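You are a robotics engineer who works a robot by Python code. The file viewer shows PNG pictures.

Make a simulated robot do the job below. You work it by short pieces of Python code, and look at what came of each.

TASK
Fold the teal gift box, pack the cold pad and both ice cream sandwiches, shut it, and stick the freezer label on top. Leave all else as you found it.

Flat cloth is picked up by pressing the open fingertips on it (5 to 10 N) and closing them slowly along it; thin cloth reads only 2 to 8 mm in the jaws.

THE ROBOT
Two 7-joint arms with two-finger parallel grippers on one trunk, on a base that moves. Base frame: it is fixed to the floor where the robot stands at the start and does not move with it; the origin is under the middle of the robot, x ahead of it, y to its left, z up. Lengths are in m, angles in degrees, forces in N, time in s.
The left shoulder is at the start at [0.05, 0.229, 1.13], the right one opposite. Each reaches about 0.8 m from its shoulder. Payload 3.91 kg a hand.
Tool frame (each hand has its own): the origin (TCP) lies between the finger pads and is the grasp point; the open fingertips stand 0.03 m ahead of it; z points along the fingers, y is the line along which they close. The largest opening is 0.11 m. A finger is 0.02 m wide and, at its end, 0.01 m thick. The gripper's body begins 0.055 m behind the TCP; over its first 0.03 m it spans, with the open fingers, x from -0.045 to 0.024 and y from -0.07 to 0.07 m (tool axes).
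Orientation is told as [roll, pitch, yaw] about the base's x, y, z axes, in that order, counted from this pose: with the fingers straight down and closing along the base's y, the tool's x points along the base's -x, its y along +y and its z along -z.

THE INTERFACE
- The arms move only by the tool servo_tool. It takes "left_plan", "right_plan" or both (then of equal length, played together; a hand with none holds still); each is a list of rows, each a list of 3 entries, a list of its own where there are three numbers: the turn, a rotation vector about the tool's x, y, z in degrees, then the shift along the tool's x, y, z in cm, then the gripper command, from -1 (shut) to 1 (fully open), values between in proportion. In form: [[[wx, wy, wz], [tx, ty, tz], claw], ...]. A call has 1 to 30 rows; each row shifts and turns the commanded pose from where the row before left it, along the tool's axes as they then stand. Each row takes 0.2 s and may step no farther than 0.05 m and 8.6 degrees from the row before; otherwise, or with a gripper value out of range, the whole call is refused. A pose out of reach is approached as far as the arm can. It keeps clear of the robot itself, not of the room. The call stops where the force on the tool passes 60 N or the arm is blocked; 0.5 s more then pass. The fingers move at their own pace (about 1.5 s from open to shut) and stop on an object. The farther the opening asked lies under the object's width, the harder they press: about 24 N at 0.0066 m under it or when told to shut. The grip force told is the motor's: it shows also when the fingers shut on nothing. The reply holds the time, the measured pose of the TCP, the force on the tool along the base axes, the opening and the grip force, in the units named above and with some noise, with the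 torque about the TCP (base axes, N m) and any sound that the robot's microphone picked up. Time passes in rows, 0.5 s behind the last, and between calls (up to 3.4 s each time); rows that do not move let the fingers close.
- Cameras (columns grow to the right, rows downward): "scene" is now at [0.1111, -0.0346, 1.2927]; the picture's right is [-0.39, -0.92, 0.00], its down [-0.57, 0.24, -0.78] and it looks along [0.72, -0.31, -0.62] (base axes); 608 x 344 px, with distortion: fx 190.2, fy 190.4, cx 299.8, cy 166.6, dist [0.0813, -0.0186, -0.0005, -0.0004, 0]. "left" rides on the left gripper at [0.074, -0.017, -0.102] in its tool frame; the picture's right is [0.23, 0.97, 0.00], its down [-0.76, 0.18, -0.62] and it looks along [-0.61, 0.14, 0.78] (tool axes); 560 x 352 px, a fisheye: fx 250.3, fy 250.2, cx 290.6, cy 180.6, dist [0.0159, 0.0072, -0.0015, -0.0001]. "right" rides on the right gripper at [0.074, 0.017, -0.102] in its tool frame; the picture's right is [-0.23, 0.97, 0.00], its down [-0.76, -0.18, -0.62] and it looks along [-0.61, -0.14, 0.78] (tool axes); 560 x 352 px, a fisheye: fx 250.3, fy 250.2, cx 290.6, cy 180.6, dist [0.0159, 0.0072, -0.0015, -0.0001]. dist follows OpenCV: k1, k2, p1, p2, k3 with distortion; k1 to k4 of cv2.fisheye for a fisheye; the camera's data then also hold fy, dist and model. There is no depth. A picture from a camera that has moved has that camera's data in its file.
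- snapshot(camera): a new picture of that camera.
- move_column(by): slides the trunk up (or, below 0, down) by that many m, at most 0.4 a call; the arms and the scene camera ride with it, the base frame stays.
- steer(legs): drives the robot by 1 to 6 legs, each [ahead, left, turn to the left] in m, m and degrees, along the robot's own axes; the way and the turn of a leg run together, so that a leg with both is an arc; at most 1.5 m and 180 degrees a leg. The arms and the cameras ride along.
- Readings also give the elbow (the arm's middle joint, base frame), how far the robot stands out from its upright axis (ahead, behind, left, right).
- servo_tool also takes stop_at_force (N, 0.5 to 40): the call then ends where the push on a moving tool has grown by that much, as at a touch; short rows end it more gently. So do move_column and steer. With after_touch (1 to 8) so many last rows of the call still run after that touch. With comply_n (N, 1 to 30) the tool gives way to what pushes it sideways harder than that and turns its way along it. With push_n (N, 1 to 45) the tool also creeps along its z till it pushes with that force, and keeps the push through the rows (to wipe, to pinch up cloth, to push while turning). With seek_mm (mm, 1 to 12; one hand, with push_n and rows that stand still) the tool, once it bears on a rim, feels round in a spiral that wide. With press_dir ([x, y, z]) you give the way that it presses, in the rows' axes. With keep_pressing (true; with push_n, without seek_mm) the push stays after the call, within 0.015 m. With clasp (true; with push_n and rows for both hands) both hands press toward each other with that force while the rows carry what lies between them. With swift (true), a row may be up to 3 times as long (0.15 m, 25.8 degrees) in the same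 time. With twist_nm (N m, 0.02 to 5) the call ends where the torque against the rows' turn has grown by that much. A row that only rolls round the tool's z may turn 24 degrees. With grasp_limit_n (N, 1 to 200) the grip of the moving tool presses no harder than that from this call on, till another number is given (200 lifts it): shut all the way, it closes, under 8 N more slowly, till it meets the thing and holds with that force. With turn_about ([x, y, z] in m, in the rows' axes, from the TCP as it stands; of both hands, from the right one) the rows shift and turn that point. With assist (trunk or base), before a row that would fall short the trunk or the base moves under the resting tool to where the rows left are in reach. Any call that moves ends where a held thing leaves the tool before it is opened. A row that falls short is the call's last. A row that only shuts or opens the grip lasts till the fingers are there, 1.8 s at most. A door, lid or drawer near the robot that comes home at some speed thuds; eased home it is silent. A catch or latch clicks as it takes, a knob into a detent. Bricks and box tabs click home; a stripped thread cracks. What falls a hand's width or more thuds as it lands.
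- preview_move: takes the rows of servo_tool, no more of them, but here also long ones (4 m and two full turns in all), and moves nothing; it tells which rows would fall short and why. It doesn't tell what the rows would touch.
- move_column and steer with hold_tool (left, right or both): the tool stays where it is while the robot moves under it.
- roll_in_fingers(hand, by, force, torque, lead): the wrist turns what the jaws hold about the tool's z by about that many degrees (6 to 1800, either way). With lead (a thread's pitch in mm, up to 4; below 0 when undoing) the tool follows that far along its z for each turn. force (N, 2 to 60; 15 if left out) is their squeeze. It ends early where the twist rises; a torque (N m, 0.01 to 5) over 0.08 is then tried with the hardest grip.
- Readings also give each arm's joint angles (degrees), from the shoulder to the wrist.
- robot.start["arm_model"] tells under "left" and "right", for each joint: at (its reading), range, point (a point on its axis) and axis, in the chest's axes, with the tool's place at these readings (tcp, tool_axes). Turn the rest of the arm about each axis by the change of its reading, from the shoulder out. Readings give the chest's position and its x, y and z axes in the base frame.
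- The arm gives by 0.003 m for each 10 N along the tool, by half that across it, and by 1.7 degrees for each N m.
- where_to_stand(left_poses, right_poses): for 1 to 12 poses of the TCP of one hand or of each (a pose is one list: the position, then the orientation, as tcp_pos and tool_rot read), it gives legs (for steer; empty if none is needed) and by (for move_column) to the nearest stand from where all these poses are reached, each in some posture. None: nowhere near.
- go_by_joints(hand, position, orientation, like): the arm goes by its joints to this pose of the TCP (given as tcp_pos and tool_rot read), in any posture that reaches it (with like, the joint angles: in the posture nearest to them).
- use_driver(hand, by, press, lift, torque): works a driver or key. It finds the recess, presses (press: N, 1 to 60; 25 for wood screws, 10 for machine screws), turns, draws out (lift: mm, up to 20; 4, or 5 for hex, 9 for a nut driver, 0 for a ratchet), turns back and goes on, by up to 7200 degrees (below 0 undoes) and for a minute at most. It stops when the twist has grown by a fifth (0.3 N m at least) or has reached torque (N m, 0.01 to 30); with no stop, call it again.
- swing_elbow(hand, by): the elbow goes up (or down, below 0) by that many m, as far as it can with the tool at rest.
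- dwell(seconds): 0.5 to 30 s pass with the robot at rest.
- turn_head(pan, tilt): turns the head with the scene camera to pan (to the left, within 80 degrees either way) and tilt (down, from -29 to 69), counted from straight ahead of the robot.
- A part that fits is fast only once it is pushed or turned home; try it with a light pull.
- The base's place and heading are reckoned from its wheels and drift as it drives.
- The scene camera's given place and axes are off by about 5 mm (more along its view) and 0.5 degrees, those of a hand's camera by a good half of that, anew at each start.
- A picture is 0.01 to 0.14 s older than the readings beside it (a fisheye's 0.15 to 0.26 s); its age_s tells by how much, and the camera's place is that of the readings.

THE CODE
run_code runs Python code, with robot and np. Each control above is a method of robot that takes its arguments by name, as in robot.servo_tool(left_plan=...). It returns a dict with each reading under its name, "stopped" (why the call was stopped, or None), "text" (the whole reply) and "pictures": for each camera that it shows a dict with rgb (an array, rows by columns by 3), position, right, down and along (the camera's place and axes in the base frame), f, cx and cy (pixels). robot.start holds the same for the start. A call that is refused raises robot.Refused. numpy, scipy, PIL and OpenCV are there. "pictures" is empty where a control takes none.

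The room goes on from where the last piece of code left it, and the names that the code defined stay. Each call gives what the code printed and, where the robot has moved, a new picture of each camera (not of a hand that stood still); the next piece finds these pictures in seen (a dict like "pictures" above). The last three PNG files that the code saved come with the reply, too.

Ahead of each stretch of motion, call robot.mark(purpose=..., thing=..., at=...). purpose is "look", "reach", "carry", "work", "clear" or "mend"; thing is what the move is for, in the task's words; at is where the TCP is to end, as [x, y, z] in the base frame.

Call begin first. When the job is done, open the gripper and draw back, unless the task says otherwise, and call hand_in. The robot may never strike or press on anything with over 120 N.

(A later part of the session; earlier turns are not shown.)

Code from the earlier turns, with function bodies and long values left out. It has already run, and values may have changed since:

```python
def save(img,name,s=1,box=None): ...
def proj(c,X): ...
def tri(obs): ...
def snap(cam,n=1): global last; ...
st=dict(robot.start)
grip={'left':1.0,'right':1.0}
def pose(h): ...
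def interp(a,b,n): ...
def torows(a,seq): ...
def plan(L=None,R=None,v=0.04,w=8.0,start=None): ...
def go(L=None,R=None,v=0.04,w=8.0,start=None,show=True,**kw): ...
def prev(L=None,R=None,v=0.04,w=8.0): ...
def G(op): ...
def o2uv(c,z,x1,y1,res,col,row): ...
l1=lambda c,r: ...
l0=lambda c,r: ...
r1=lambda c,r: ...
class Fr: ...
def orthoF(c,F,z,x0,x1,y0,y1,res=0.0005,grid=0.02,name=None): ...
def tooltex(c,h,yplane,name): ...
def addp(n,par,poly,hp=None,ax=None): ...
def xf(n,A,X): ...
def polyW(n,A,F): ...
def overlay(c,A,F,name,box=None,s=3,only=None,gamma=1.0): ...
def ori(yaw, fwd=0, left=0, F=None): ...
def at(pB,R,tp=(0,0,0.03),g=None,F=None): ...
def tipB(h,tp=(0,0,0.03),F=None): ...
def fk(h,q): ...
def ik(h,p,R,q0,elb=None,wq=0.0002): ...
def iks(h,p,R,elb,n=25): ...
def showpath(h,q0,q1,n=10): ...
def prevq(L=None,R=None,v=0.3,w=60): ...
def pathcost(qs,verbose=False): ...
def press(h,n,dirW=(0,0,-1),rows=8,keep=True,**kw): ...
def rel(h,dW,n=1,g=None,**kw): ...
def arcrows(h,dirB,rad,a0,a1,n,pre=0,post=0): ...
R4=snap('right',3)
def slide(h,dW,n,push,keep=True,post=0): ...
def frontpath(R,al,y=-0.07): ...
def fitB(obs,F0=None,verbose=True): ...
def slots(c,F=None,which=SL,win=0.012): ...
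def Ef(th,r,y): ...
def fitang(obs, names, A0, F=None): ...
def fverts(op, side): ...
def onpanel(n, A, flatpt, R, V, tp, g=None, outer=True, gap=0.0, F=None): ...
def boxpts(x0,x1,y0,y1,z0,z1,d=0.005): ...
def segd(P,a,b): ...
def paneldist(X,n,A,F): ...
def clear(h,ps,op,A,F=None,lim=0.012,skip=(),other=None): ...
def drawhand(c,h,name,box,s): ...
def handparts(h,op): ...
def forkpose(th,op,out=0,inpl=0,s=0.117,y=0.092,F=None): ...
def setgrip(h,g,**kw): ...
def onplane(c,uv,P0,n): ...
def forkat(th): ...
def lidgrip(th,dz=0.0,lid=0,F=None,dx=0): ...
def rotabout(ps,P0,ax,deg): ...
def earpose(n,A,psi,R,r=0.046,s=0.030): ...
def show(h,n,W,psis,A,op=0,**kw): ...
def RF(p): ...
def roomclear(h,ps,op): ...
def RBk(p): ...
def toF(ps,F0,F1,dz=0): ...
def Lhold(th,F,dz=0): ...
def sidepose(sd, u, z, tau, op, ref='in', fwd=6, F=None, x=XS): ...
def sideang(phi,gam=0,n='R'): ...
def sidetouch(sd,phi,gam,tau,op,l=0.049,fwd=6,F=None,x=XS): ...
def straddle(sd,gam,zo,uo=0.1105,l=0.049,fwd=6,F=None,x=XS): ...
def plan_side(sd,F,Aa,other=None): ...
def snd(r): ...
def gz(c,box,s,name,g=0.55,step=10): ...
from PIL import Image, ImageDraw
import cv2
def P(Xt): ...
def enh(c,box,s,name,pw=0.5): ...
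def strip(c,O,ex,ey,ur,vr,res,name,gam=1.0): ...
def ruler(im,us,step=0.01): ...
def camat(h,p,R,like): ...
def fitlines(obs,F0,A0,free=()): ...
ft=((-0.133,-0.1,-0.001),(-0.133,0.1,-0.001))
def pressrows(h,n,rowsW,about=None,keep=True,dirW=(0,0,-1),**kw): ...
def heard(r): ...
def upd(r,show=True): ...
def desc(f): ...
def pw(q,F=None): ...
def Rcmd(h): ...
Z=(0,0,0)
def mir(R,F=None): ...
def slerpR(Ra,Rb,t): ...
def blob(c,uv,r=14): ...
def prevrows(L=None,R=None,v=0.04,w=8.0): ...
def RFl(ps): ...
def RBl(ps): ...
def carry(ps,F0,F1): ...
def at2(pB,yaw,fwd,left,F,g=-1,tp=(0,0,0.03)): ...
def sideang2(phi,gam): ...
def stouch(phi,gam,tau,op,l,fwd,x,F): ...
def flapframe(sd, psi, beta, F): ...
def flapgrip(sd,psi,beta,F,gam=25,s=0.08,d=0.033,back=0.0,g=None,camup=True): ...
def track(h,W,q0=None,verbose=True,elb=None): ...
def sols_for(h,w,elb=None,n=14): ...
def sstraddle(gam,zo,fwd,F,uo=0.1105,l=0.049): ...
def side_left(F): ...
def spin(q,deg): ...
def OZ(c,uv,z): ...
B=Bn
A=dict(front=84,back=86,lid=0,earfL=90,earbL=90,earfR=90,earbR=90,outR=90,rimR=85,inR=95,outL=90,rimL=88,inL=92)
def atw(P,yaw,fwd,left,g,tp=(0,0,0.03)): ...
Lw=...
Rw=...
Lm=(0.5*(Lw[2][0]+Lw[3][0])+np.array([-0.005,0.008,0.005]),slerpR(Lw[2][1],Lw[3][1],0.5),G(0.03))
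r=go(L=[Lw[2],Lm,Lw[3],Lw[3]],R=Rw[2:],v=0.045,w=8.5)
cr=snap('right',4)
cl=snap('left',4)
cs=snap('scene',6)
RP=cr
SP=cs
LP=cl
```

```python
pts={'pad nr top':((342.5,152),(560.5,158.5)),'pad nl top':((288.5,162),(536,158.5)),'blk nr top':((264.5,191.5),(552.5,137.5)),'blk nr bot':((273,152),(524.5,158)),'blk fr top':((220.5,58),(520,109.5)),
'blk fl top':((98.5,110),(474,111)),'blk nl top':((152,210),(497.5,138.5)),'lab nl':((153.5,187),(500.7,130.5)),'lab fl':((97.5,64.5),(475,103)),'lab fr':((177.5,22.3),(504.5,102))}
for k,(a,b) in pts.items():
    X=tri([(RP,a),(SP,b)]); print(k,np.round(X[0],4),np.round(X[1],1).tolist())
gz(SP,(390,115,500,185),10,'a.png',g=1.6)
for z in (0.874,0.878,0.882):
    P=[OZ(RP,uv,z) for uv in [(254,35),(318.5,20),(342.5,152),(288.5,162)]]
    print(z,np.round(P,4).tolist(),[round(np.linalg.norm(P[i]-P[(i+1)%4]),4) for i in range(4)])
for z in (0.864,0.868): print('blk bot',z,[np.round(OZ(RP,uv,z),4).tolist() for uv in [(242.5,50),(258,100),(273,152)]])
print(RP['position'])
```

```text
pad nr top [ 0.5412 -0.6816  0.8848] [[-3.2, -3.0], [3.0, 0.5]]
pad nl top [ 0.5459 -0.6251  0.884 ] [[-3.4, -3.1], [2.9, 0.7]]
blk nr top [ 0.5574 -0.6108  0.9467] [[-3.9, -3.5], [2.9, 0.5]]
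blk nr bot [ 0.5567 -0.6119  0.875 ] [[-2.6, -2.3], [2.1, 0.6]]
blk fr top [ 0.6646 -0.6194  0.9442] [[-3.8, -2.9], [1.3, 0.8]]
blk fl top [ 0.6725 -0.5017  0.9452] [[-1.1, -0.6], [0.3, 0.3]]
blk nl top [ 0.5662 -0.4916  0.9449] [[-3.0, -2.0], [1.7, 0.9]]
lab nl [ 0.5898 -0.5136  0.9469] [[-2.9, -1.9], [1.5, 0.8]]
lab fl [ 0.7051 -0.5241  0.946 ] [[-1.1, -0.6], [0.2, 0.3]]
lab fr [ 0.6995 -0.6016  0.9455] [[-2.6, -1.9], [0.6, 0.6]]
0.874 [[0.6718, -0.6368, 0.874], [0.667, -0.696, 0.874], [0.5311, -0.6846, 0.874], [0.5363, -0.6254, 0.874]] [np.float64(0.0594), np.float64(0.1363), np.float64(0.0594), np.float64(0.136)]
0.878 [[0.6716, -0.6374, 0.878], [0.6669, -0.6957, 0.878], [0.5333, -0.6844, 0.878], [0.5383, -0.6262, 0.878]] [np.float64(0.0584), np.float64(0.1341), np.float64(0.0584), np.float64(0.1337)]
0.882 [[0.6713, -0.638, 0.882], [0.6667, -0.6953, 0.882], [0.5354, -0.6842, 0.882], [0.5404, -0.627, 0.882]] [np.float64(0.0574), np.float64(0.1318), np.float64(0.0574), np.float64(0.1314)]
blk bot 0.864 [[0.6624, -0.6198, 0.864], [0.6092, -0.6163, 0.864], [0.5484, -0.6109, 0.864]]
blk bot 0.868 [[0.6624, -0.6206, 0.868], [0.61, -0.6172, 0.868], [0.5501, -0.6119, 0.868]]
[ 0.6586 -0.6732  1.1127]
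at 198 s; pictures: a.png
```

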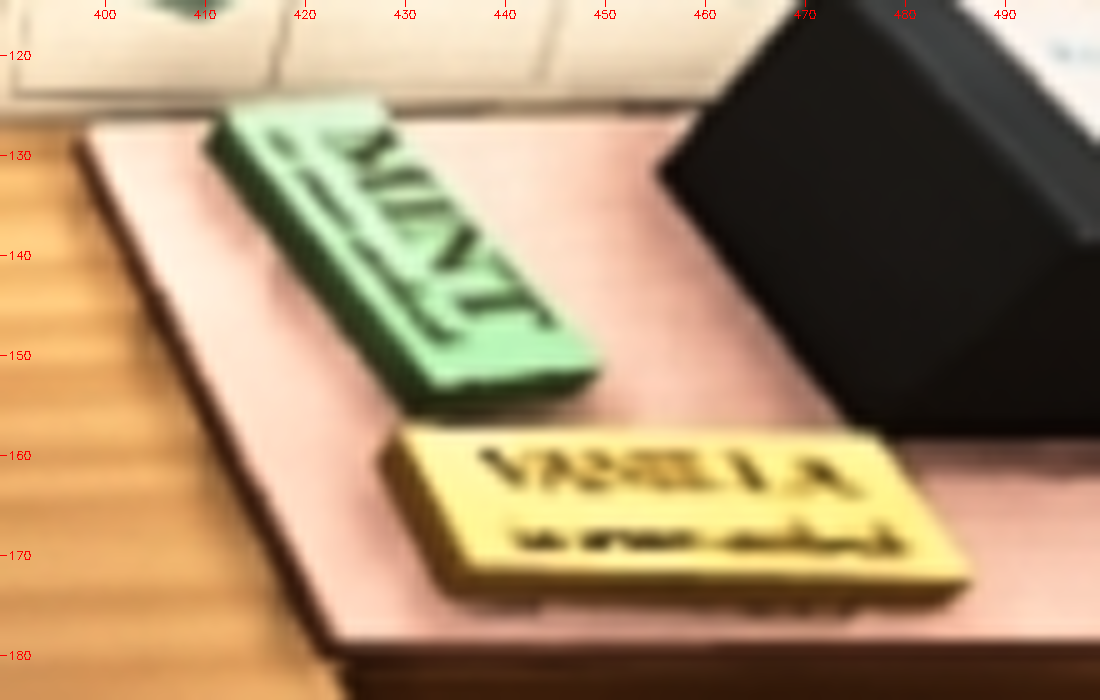

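```python
gz(R4,(230,110,340,235),8,'a.png',g=0.7,step=5)
def tool_of_cam(c,h):
    sg=1 if h=='right' else -1
    Ct=np.array([[-0.23*sg,0.97,0],[-0.76,-0.18*sg,-0.62],[-0.61,-0.14*sg,0.78]])
    return Ct
p,R=pose('right'); cr=snap('right',1)
CT={'position':R.T@(np.array(cr['position'])-p)}
for k in ('right','down','along'): CT[k]=R.T@np.array(cr[k])
CTr=dict(cr); CTr.update(CT); print(CT)
p2,R2_l=pose('left'); cl=snap('left',1); CTl=dict(cl); CTl['position']=R2_l.T@(np.array(cl['position'])-p2)
for k in ('right','down','along'): CTl[k]=R2_l.T@np.array(cl[k])
im=(255*(np.asarray(R4['rgb'])/255.)**0.6).astype(np.uint8)[110:235,230:340]; im=cv2.resize(im,None,fx=8,fy=8,interpolation=cv2.INTER_CUBIC)
for y in (0,0.01,-0.01,0.014,-0.014):
    for z in (0.03,0.02,0.01,0,-0.01,-0.02,-0.03,-0.04,-0.05):
        uv=np.array(proj(CTr,np.array([0.01,y,z]))).reshape(2); cv2.circle(im,(int((uv[0]-229.5)*8),int((uv[1]-109.5)*8)),3,(255,0,0) if abs(y)<0.012 else (255,255,0),-1)
Image.fromarray(im).save('b.png')
```

```text
{'position': array([ 0.0748,  0.0179, -0.1039]), 'right': array([-0.228 ,  0.9737,  0.0009]), 'down': array([-0.7613, -0.1778, -0.6236]), 'along': array([-0.6069, -0.1427,  0.7818])}
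at 198 s; pictures: a.png, b.png
```

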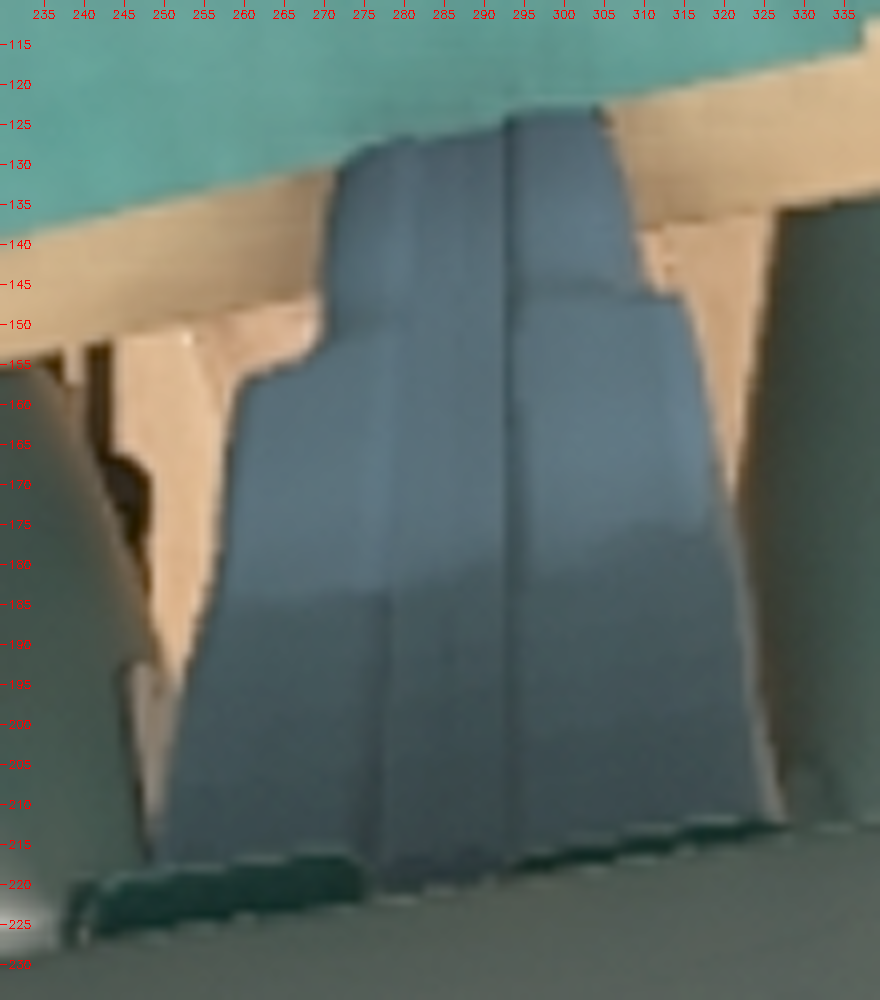

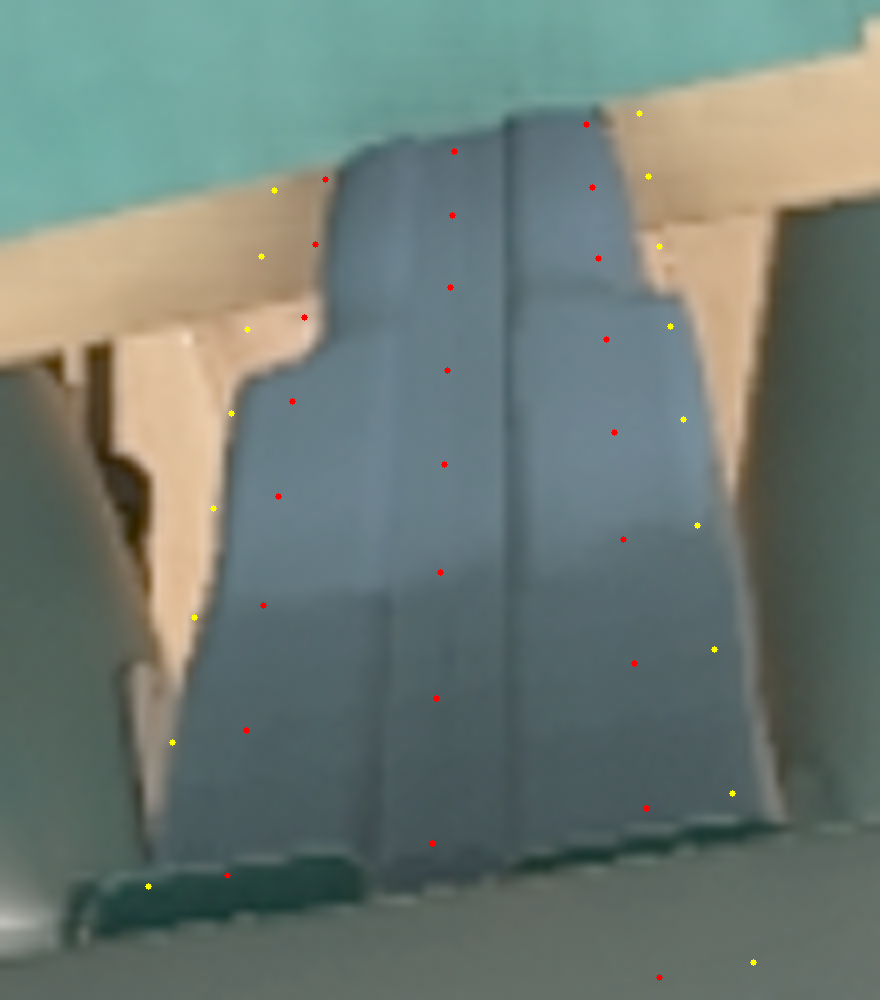

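```python
PD=Fr(0.6025,-0.661,0.868,-4.8)
def atp(pB,left,op,fwd=3,F=None,yaw=180): 
    F=F or PD
    return at(pB,ori(yaw,fwd,left,F),(0,0,0.03),G(op) if op>0 else -1,F)
W=[atp((0,-0.008,0.085),4,0.068),atp((0,-0.0065,0.026),5,0.066)]
r=go(R=W,v=0.025,w=6)
cr=snap('right',4); RP2=cr; save(cr['rgb'],'a.png',2)
print(tipB('right',F=PD))
```

```text
t 199.7 stopped: None
  left [0.7212, 0.1991, 1.1043] [0.1, 25.0, 90.6] F [-0.2, -0.1, 0.6] T [0.01, -0.02, -0.01] op 0.03 0.0
  right [0.6002, -0.6709, 0.9263] [-4.8, 3.0, 175.2] F [0.1, 0.2, -0.9] T [0.02, -0.01, 0.01] op 0.0656 0.0
   {"right joints allow a turn about the tool's z of": [210.0, -130.0]}
[ 0.0001 -0.0075  0.0284]
at 200 s; pictures: scene, right, a.png
```

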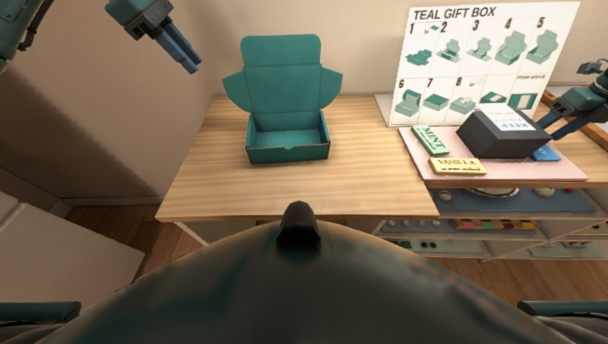

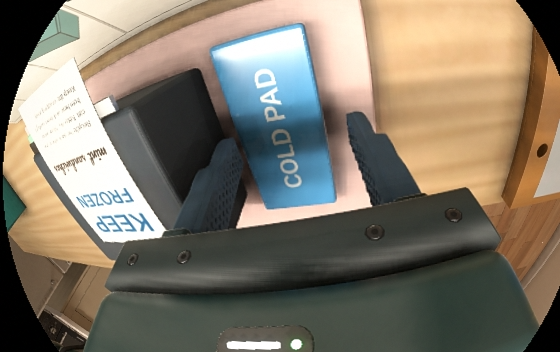

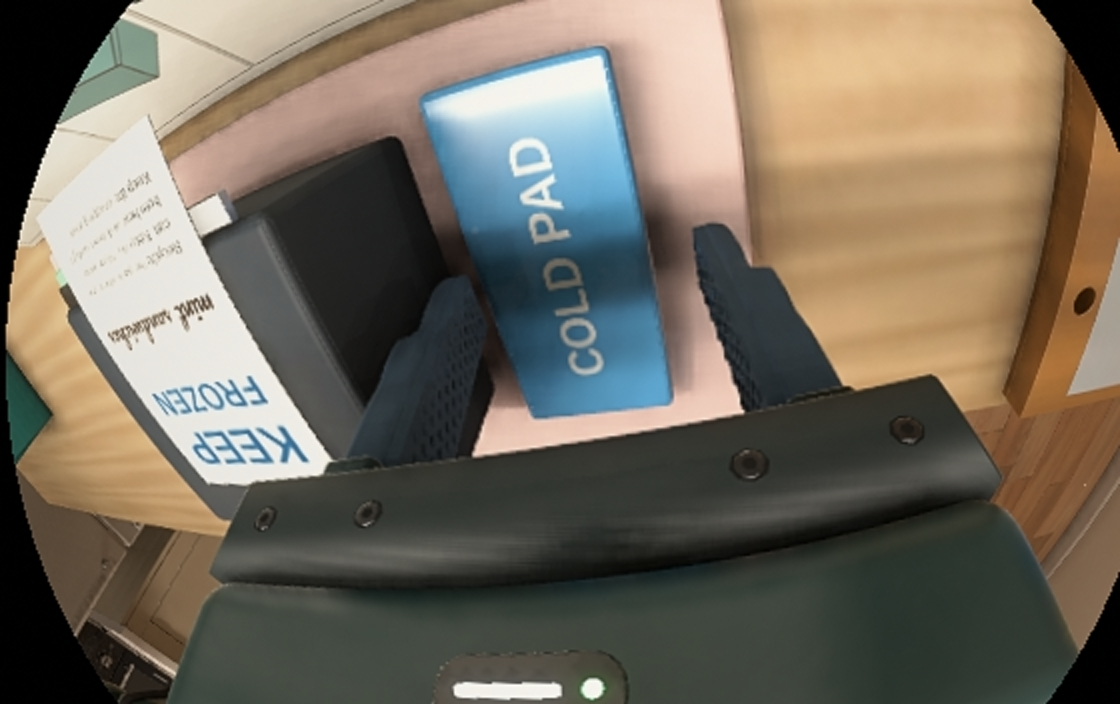

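```python
gz(RP2,(100,10,360,220),4,'a.png',g=0.7)
pts={'pad fl':((254,35.5),(209.5,49)),'pad fr':((319,20),(304,22)),'pad nr':((342.5,152),(336.5,202.5)),'pad nl':((288.5,162),(266.5,209.5)),'blk fr bot':((243,49.5),(199.5,67.5)),'blk nr bot':((273,152),(247,192)),'blk fr top':((220.5,58),(131.5,105)),'lab fr':((177.5,22.3),(74.5,57.5)),'lab fl':((97.5,64.5),(19,108)),'lab nl':((153.5,187),(103.5,241.5))}
for k,(a,b) in pts.items():
    X=tri([(RP,a),(RP2,b)]); print(k,np.round(X[0],4),np.round(PD.inv(X[0]),4),np.round(X[1],1).tolist())
p,R=pose('right')
for sg in (1,-1): print('finger',sg,PD.inv(p+R@[0,sg*0.0328,0.03]),PD.inv(p+R@[0,sg*(0.0328+0.0105),0.03]),PD.inv(p+R@[0,sg*(0.0328+0.0145),0.003]))
```

```text
pad fl [ 0.6705 -0.638   0.8829] [0.0658 0.0286 0.0149] [[0.2, 0.4], [-0.2, -0.6]]
pad fr [ 0.6664 -0.6959  0.8787] [ 0.0666 -0.0294  0.0107] [[-0.0, 0.4], [0.1, -0.6]]
pad nr [ 0.5364 -0.6842  0.8842] [-0.0639 -0.0287  0.0162] [[0.2, 0.1], [-0.2, -0.1]]
pad nl [ 0.5416 -0.6275  0.8842] [-0.0635  0.0283  0.0162] [[0.0, -0.1], [-0.0, 0.1]]
blk fr bot [ 0.6621 -0.6228  0.8752] [0.0562 0.043  0.0072] [[0.2, 0.4], [-0.3, -0.5]]
blk nr bot [ 0.5526 -0.6122  0.8714] [-0.0538  0.0445  0.0034] [[-0.8, -0.7], [1.0, 0.8]]
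blk fr top [ 0.6621 -0.6217  0.9463] [0.0561 0.0441 0.0783] [[-0.3, -0.6], [0.5, 0.8]]
lab fr [ 0.6966 -0.6039  0.948 ] [0.089  0.0648 0.08  ] [[0.1, 0.3], [-0.2, -0.4]]
lab fl [ 0.7038 -0.5254  0.9465] [0.0896 0.1436 0.0785] [[0.1, 0.1], [-0.2, -0.2]]
lab nl [ 0.5885 -0.5181  0.9497] [-0.0259  0.1413  0.0817] [[-0.1, -0.3], [0.1, 0.3]]
finger 1 [ 0.0002 -0.0402  0.0257] [ 0.0003 -0.0507  0.0248] [-0.0011 -0.0569  0.0514]
finger -1 [-0.      0.0251  0.0312] [-0.0001  0.0356  0.0321] [-0.0015  0.0373  0.0593]
at 200 s; pictures: a.png
```

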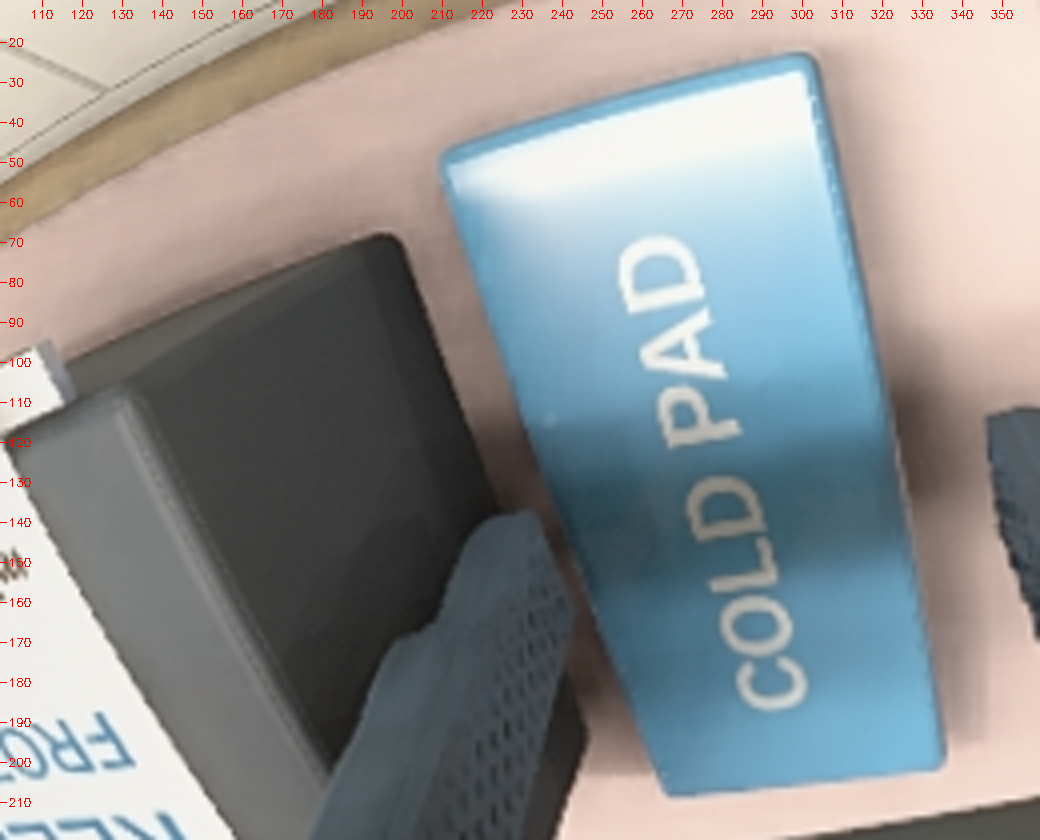

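```python
p,R=pose('right'); sh=PD.R@np.array([0.001,0.005,0])
r=go(R=[(p+sh+np.array([0,0,-0.008]),R,G(0.066)),(p+sh+np.array([0,0,-0.0215]),R,G(0.066))],v=0.006,stop_at_force=3)
p,R=pose('right')
for sg in (1,-1): print('finger',sg,PD.inv(p+R@[0,sg*0.0328,0.03]),PD.inv(p+R@[0,sg*(0.0328+0.0105),0.03]))
cr=snap('right',3); gz(cr,(130,40,400,240),4,'a.png',g=0.7)
```

```text
t 201.3 stopped: stopped in row 5 (right hand): the force on the tool changed by as much as was asked; the commanded pose now lies on the row's line, as far along as the tool got
  left [0.7212, 0.1993, 1.1043] [0.1, 25.0, 90.7] F [-0.6, 0.7, -0.6] T [0.0, -0.01, -0.05] op 0.03 0.1
  right [0.6025, -0.6661, 0.9115] [-4.9, 2.8, 175.2] F [-0.7, 0.2, 1.6] T [0.02, -0.03, 0.0] op 0.0659 0.3
   {"right joints allow a turn about the tool's z of": [200.0, -130.0], 'stopped in row 5 (right hand)': "the force on the tool changed by as much as was asked; the commanded pose now lies on the row's line, as far along as the tool got"}
finger 1 [ 0.002  -0.0352  0.0108] [ 0.0021 -0.0457  0.01  ]
finger -1 [0.0018 0.0302 0.0164] [0.0017 0.0406 0.0173]
at 201 s; pictures: scene, right, a.png
```

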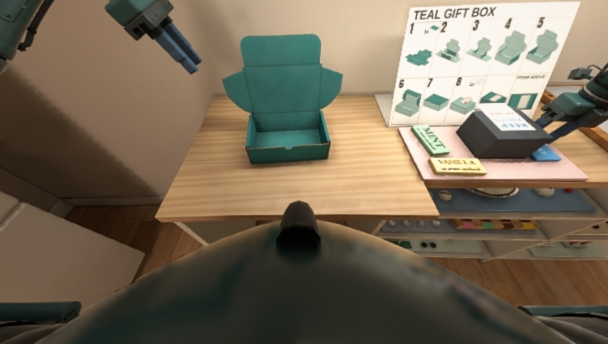

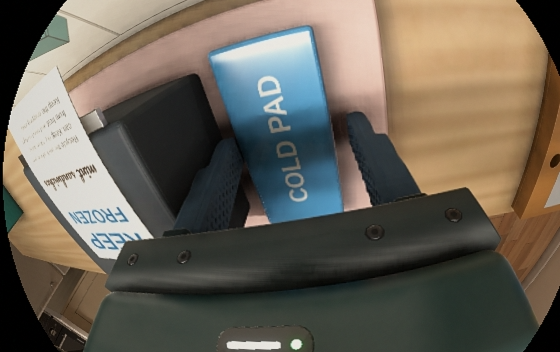

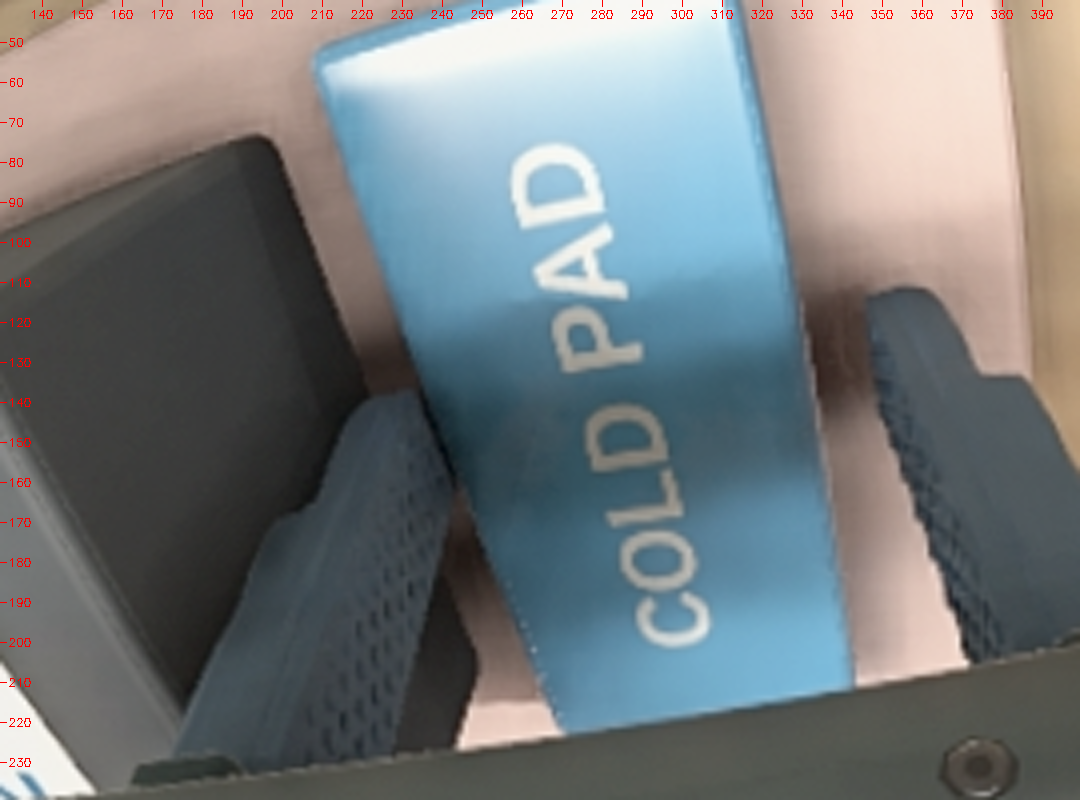

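```python
p,R=pose('right'); sh=PD.R@np.array([0,0.0012,0])
r=go(R=[(p+sh+np.array([0,0,0.0005]),R,G(0.066)),(p+sh+np.array([0,0,-0.0075]),R,G(0.066))],v=0.004,stop_at_force=4)
p,R=pose('right')
for sg in (1,-1): print('finger',sg,PD.inv(p+R@[0,sg*0.0328,0.03]),PD.inv(p+R@[0,sg*(0.0328+0.0105),0.03]))
cr=snap('right',3); gz(cr,(130,40,400,240),4,'a.png',g=0.7)
```

```text
t 202.4 stopped: stopped in row 3 (right hand): the force on the tool changed by as much as was asked; the commanded pose now lies on the row's line, as far along as the tool got
  left [0.7212, 0.199, 1.1044] [0.1, 25.0, 90.6] F [-0.3, -0.2, 1.0] T [0.04, 0.01, 0.01] op 0.03 0.2
  right [0.6019, -0.6651, 0.9102] [-4.9, 3.0, 175.1] F [0.3, -0.6, -0.7] T [-0.02, 0.02, -0.01] op 0.0655 0.0
   {"right joints allow a turn about the tool's z of": [200.0, -130.0], 'stopped in row 3 (right hand)': "the force on the tool changed by as much as was asked; the commanded pose now lies on the row's line, as far along as the tool got"}
finger 1 [ 0.0014 -0.0343  0.0096] [ 0.0014 -0.0447  0.0087]
finger -1 [0.0012 0.0311 0.0151] [0.0012 0.0416 0.016 ]
at 202 s; pictures: scene, a.png
```

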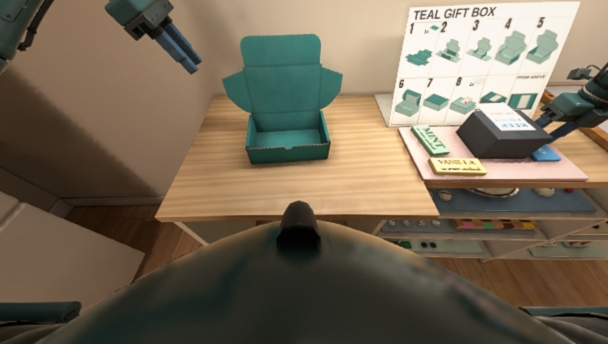

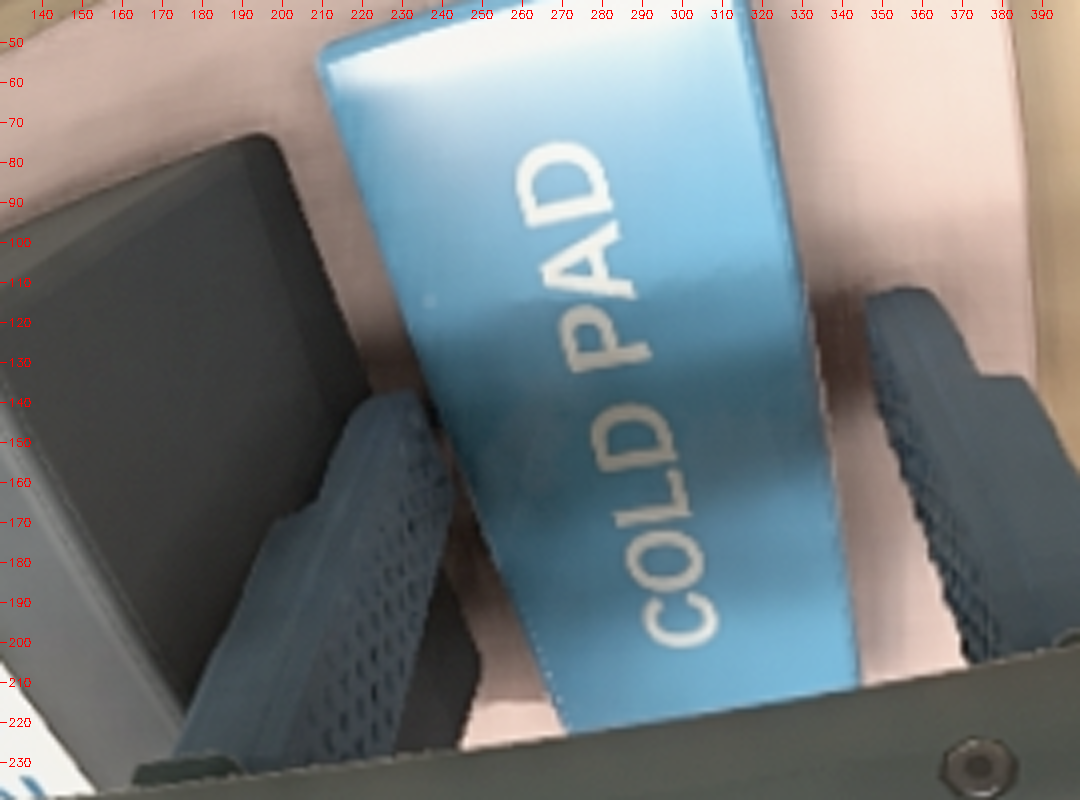

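```python
p,R=pose('right')
tipR=p+R@[0,0.0298,0.03]
Rn=ori(180,3,0,PD); tipRn=tipR+PD.R@[0,-0.0008,0.0003]
pn=tipRn-Rn@[0,0.0298,0.03]
r=robot.servo_tool(right_plan=[[[0,0,0],[0,0,0],G(0.0595)]],grasp_limit_n=15); upd(r,False); grip['right']=G(0.0595)
r=go(R=[(pn,Rn,G(0.0595)),(pn,Rn,-1)],v=0.004,w=2)
print(tipB('right',F=PD))
cr=snap('right',3); gz(cr,(130,40,400,240),4,'a.png',g=0.7)
```

```text
t 204.4 stopped: None
  left [0.7213, 0.1991, 1.1043] [0.1, 25.0, 90.6] F [-0.6, -0.3, -0.5] T [0.02, -0.01, 0.03] op 0.03 0.0
  right [0.6024, -0.6627, 0.9094] [-0.3, 3.2, 175.2] F [0.0, 0.4, 0.6] T [0.0, -0.01, -0.03] op 0.0578 14.9
   {"right joints allow a turn about the tool's z of": [200.0, -140.0]}
[ 0.0017 -0.0015  0.0114]
at 204 s; pictures: scene, right, a.png
```

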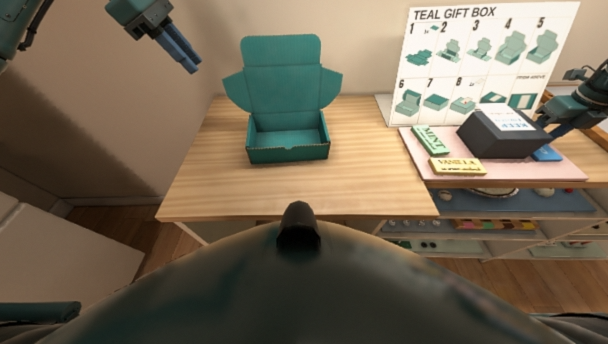

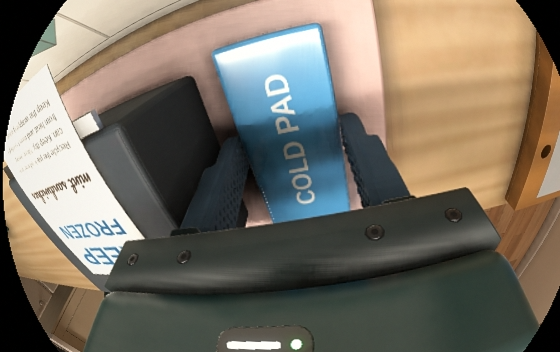

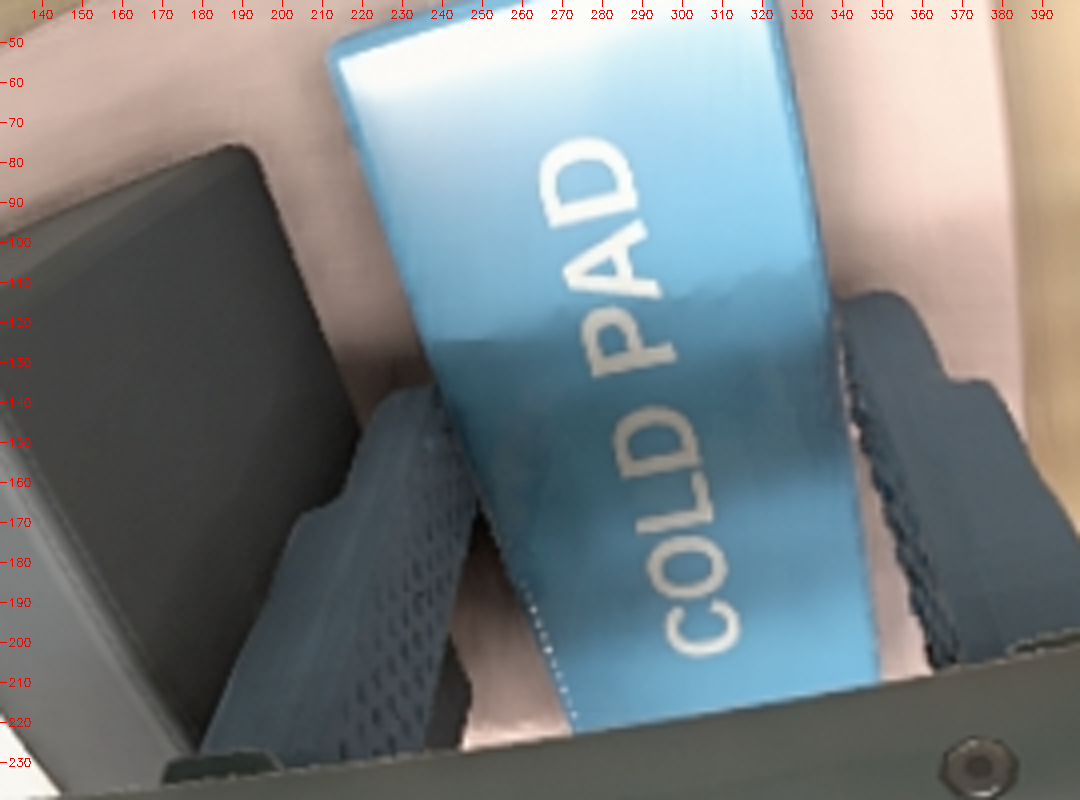

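```python
obs=[(SP,(250.8,163.3),'base',(-0.067,0.109,-0.004),None),(SP,(327,158.2),'base',(-0.067,-0.109,-0.004),None),(SP,(256.3,131.6),'base',(0.0645,0.0995,-0.001),None),(SP,(317.5,128.3),'base',(0.0645,-0.0995,-0.001),None)]
obs+=[(SP,uv,'front',*ft) for uv in [(250,148.2),(280,146.5),(300,145.2),(325,143.5)]]
obs+=[(SP,uv,'back',(0.133,-0.1,0),(0.133,0.1,0)) for uv in [(254,113),(316,110.3)]]
obs+=[(SP,uv,'lid',(0.26,-0.1,0),(0.26,0.1,0)) for uv in [(246,66.2),(318,63.4)]]
obs+=[(LP,(272.5,62),'base',(0.064,0.1045,0.068),None),(LP,(372,88),'base',(-0.064,0.1045,0.068),None)]
F,an,rs=fitlines(obs,B,A,('front','back','lid')); print(F.o,F.yaw,an,rs)
B=F; A.update(an)
pg=pose('right'); Fp=Fr(*(pg[0]+pg[1]@[0,0,0.03]),-4.8)   # frame at the fingertips
def cpose(x,y,z,yaw): return carry(pg,Fp,Fr(x,y,z,yaw))
c0=B.p([-0.004,0,0])
W=[cpose(Fp.o[0]-0.002,Fp.o[1]-0.006,0.92,-4.8),cpose(0.595,-0.66,0.985,0),cpose(0.595,-0.52,0.995,28),cpose(0.61,-0.35,0.99,60),cpose(0.645,-0.18,0.98,85),cpose(c0[0]-0.004,c0[1]-0.03,0.968,90+B.yaw),cpose(c0[0],c0[1],0.94,90+B.yaw),cpose(c0[0],c0[1],0.874,90+B.yaw)]
for q in W: print(pw(q),clear('right',q,0.058,A,lim=0.02),roomclear('right',q,0.058))
print(prevq(R=W)); _=track('right',W[3:])
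```

```text
[0.681  0.0021 0.863 ] 0.05215809839344971 {'front': np.float64(81.9), 'back': np.float64(92.5), 'lid': np.float64(-6.1)} [ 0.2  0.9  0.4 -0.5  0.1 -0.4  1.8 -0.2  2.   1.6 -0.1  1.9 -0.4 -0.3  0.1  0.6  0.3 -0.3 -0.5  0.5 -0.9 -1.   0.2 -2.2  0.2  0.9]
([-0.0795, -0.6707, 0.057], [-0.3, 3.2, 175.1], None) [] card 104 block 0
([-0.0866, -0.662, 0.122], [-0.3, 3.2, 179.9], None) [] card 143 block 44
([-0.0865, -0.522, 0.132], [-0.3, 3.2, -152.1], None) [] card 148 block 54
([-0.0713, -0.352, 0.127], [-0.3, 3.2, -120.1], None) [] card 139 block 147
([-0.0361, -0.1821, 0.117], [-0.3, 3.2, -95.1], None) [] card 9000 block 313
([-0.008, -0.03, 0.105], [-0.3, 3.2, -90.0], None) [] card 9000 block 454
([-0.004, 0.0, 0.077], [-0.3, 3.2, -90.0], None) ['body/lid 15', 'body/tuck 16'] card 9000 block 476
([-0.004, 0.0, 0.011], [-0.3, 3.2, -90.0], None) ['f-/base 11', 'f-/desk 14', 'f+/base 10', 'f+/desk 14', 'body/lid 10'] card 9000 block 468
every row is in reach
   [ 82.  58. -66.  95. -91. 105. -29.] err 0.0000 0.0 margin 10 elbow [ 0.35 -0.49  1.12]
   [ 84.  33. -70.  90. -93. 104. -34.] err 0.0000 0.0 margin 11 elbow [ 0.45 -0.4   1.11]
   [ 87.   8. -74.  71. -96. 101. -33.] err 0.0000 0.0 margin 14 elbow [ 0.5  -0.27  1.12]
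   [ 85.   3. -76.  66. -99.  98. -33.] err 0.0000 0.0 margin 17 elbow [ 0.5  -0.25  1.11]
   [  79.    3.  -80.   66. -102.   92.  -34.] err 0.0000 0.0 margin 23 elbow [ 0.49 -0.25  1.08]
at 204 s; pictures: scene
```

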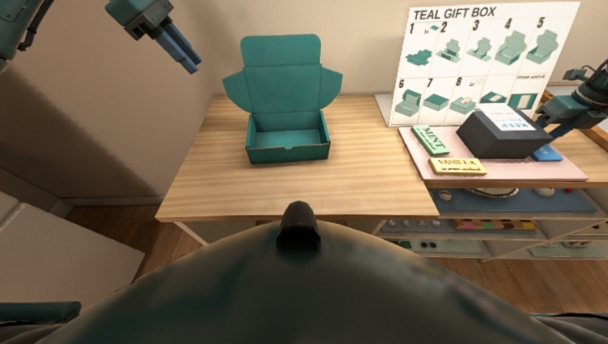

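```python
A.update(back=88,lid=-1,front=83)
robot.mark(purpose="carry",thing="cold pad",at=[round(float(x),3) for x in W[-1][0]-[0,0,0.008]])
r=go(R=W[:2],v=0.03,w=8,show=False)
print(r['stopped'],st['right_opening'],st['right_contact_force'])
assert not r['stopped'] and st['right_opening']>0.055
r=go(R=W[2:],v=0.04,w=8.3)
assert not r['stopped']
p,R=pose('right')
r=go(R=[(p+np.array([0,0,-0.016]),R,None)],v=0.005,stop_at_force=4)
print(tipB('right'))
cr=snap('right',3); save(cr['rgb'],'a.png',2)
```

```text
None 0.0575 [-0.3, -0.3, -0.6]
t 210.8 stopped: None
  left [0.7212, 0.1991, 1.1043] [0.1, 25.0, 90.6] F [0.9, -0.5, -0.7] T [-0.02, -0.03, 0.0] op 0.03 0.1
  right [0.674, 0.0017, 0.9056] [-0.4, 3.3, -89.5] F [0.3, -0.9, -0.8] T [0.02, 0.02, 0.0] op 0.0575 14.0
   {"right joints allow a turn about the tool's z of": [210.0, -140.0]}
t 212.1 stopped: stopped in row 4 (right hand): the force on the tool changed by as much as was asked; the commanded pose now lies on the row's line, as far along as the tool got
  left [0.7211, 0.1993, 1.1043] [0.1, 25.0, 90.7] F [-0.1, -0.3, 0.7] T [0.04, 0.01, 0.04] op 0.03 0.0
  right [0.6732, 0.0015, 0.8984] [-0.4, 3.3, -89.5] F [0.6, -0.2, 1.8] T [0.03, -0.04, 0.03] op 0.0575 14.2
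   {"right joints allow a turn about the tool's z of": [210.0, -140.0], 'stopped in row 4 (right hand)': "the force on the tool changed by as much as was asked; the commanded pose now lies on the row's line, as far along as the tool got"}
[-0.008   0.0011  0.0055]
at 212 s; pictures: scene, right, a.png
```

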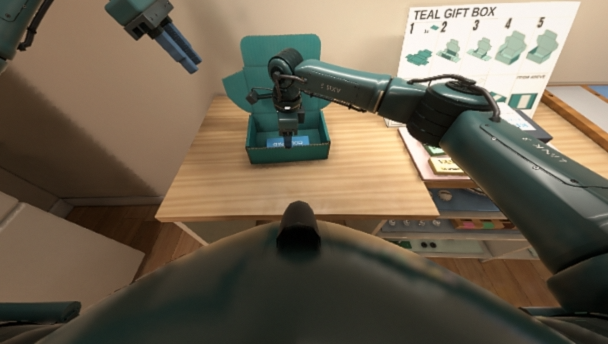

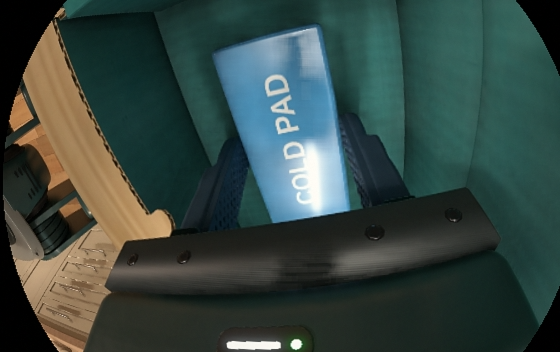

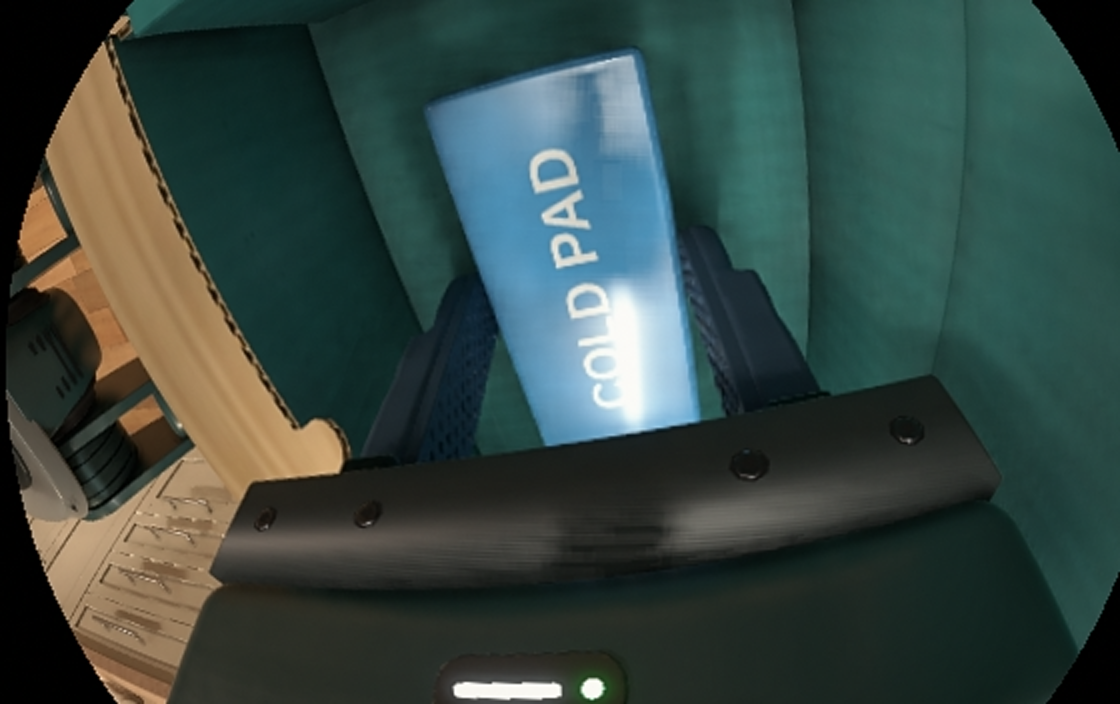

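```python
RB1=cr
mint={'fl':((64.5,113.5),(411.5,124.5)),'fr':((83,97.5),(427.5,124)),'nl':((110,186),(433,153)),'nr':((129,176),(449.5,151.3))}
MC={}
for k,(a,b) in mint.items():
    X=tri([(RP,a),(SP,b)]); MC[k]=X[0]; print(k,np.round(X[0],4),np.round(X[1],1).tolist())
for k,(a,b) in {'v fl':((109,195.5),(429.5,157)),'v nl':((122,221.5),(436.5,171.5))}.items():
    X=tri([(RP,a),(SP,b)]); print(k,np.round(X[0],4),np.round(X[1],1).tolist())
cm=np.mean(list(MC.values()),0); d=(MC['fl']+MC['fr']-MC['nl']-MC['nr']); print(cm,np.degrees(np.arctan2(d[1],d[0])),np.linalg.norm(d)/2)
MF=Fr(cm[0],cm[1],0.875,np.degrees(np.arctan2(d[1],d[0])))
p,R=pose('right')
W=[(p+[0,0,0.045],R,G(0.07)),(p+[-0.003,-0.02,0.1],R,G(0.07)),atw((0.64,-0.2,0.985),-55,5,0,G(0.072)),atw((0.635,-0.35,0.965),-12,4,0,G(0.072)),at((0,0,0.05),ori(0,3,0,MF),(0,0,0.03),G(0.072),MF)]
for q in W: print(pw(q),clear('right',q,0.07,A,lim=0.012),roomclear('right',q,0.072))
t=prevq(R=W+[at((0,0,0.003),ori(0,3,0,MF),(0,0,0.03),G(0.072),MF)]); print(t); _=track('right',W[2:])
```

```text
fl [ 0.7016 -0.3781  0.8854] [[-1.7, -0.7], [0.4, 0.7]]
fr [ 0.7012 -0.4258  0.885 ] [[-0.9, -0.4], [0.2, 0.4]]
nl [ 0.5849 -0.384   0.8856] [[-1.3, -0.7], [0.6, 0.6]]
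nr [ 0.5874 -0.4287  0.8854] [[-1.3, -0.7], [0.6, 0.5]]
v fl [ 0.5723 -0.3688  0.8853] [[-1.3, -0.7], [0.6, 0.6]]
v nl [ 0.5256 -0.36    0.8874] [[-0.2, -0.2], [0.2, 0.1]]
[ 0.6438 -0.4042  0.8853] 2.2020342207626955 0.11535201908051512
([-0.008, 0.0011, 0.0505], [-0.4, 3.3, -89.6], 0.07) [] card 9000 block 472
([-0.011, -0.0189, 0.1055], [-0.4, 3.3, -89.6], 0.07) [] card 9000 block 464
([-0.0412, -0.2021, 0.122], [4.1, -2.9, -59.8], 0.072) [] card 9000 block 287
([-0.0463, -0.3521, 0.102], [0.8, -3.9, -16.7], 0.072) [] card 121 block 122
([-0.0376, -0.4062, 0.062], [-0.0, -3.0, 2.1], 0.072) [] card 89 block 62
every row is in reach
   [ 89.  38. -76.  96. -94. 101. -68.] err 0.0000 0.0 margin 14 elbow [ 0.43 -0.42  1.14]
   [  87.   56.  -77.   93.  -94.   98. -132.] err 0.0000 0.0 margin 17 elbow [ 0.36 -0.49  1.13]
   [  83.   59.  -79.   85.  -95.   93. -161.] err 0.0000 0.0 margin 11 elbow [ 0.35 -0.49  1.12]
at 212 s; pictures: scene
```

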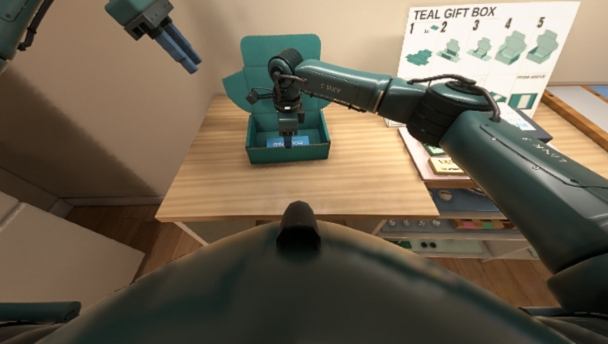

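```python
robot.mark(purpose="reach",thing="mint ice cream sandwich",at=[round(float(cm[0]),3),round(float(cm[1]),3),0.908])
r=robot.servo_tool(right_plan=[[[0,0,0],[0,0,0],G(0.07)]]); upd(r,False); grip['right']=G(0.07)
r=go(R=W,v=0.04,w=8.3)
cr=snap('right',4); RM=cr; save(cr['rgb'],'a.png',2)
cs=snap('scene',4); gz(cs,(230,90,350,175),8,'b.png',g=0.7)
```

```text
t 216.9 stopped: None
  left [0.7212, 0.1992, 1.1044] [0.1, 25.0, 90.6] F [-0.6, 0.3, -0.3] T [0.02, -0.01, 0.01] op 0.03 0.0
  right [0.6408, -0.4053, 0.9548] [0.3, -3.3, 2.1] F [-1.1, -0.6, 0.0] T [0.02, 0.0, 0.04] op 0.0726 0.0
   {"right joints allow a turn about the tool's z of": [330.0, -10.0]}
at 217 s; pictures: scene, right, a.png, b.png
```

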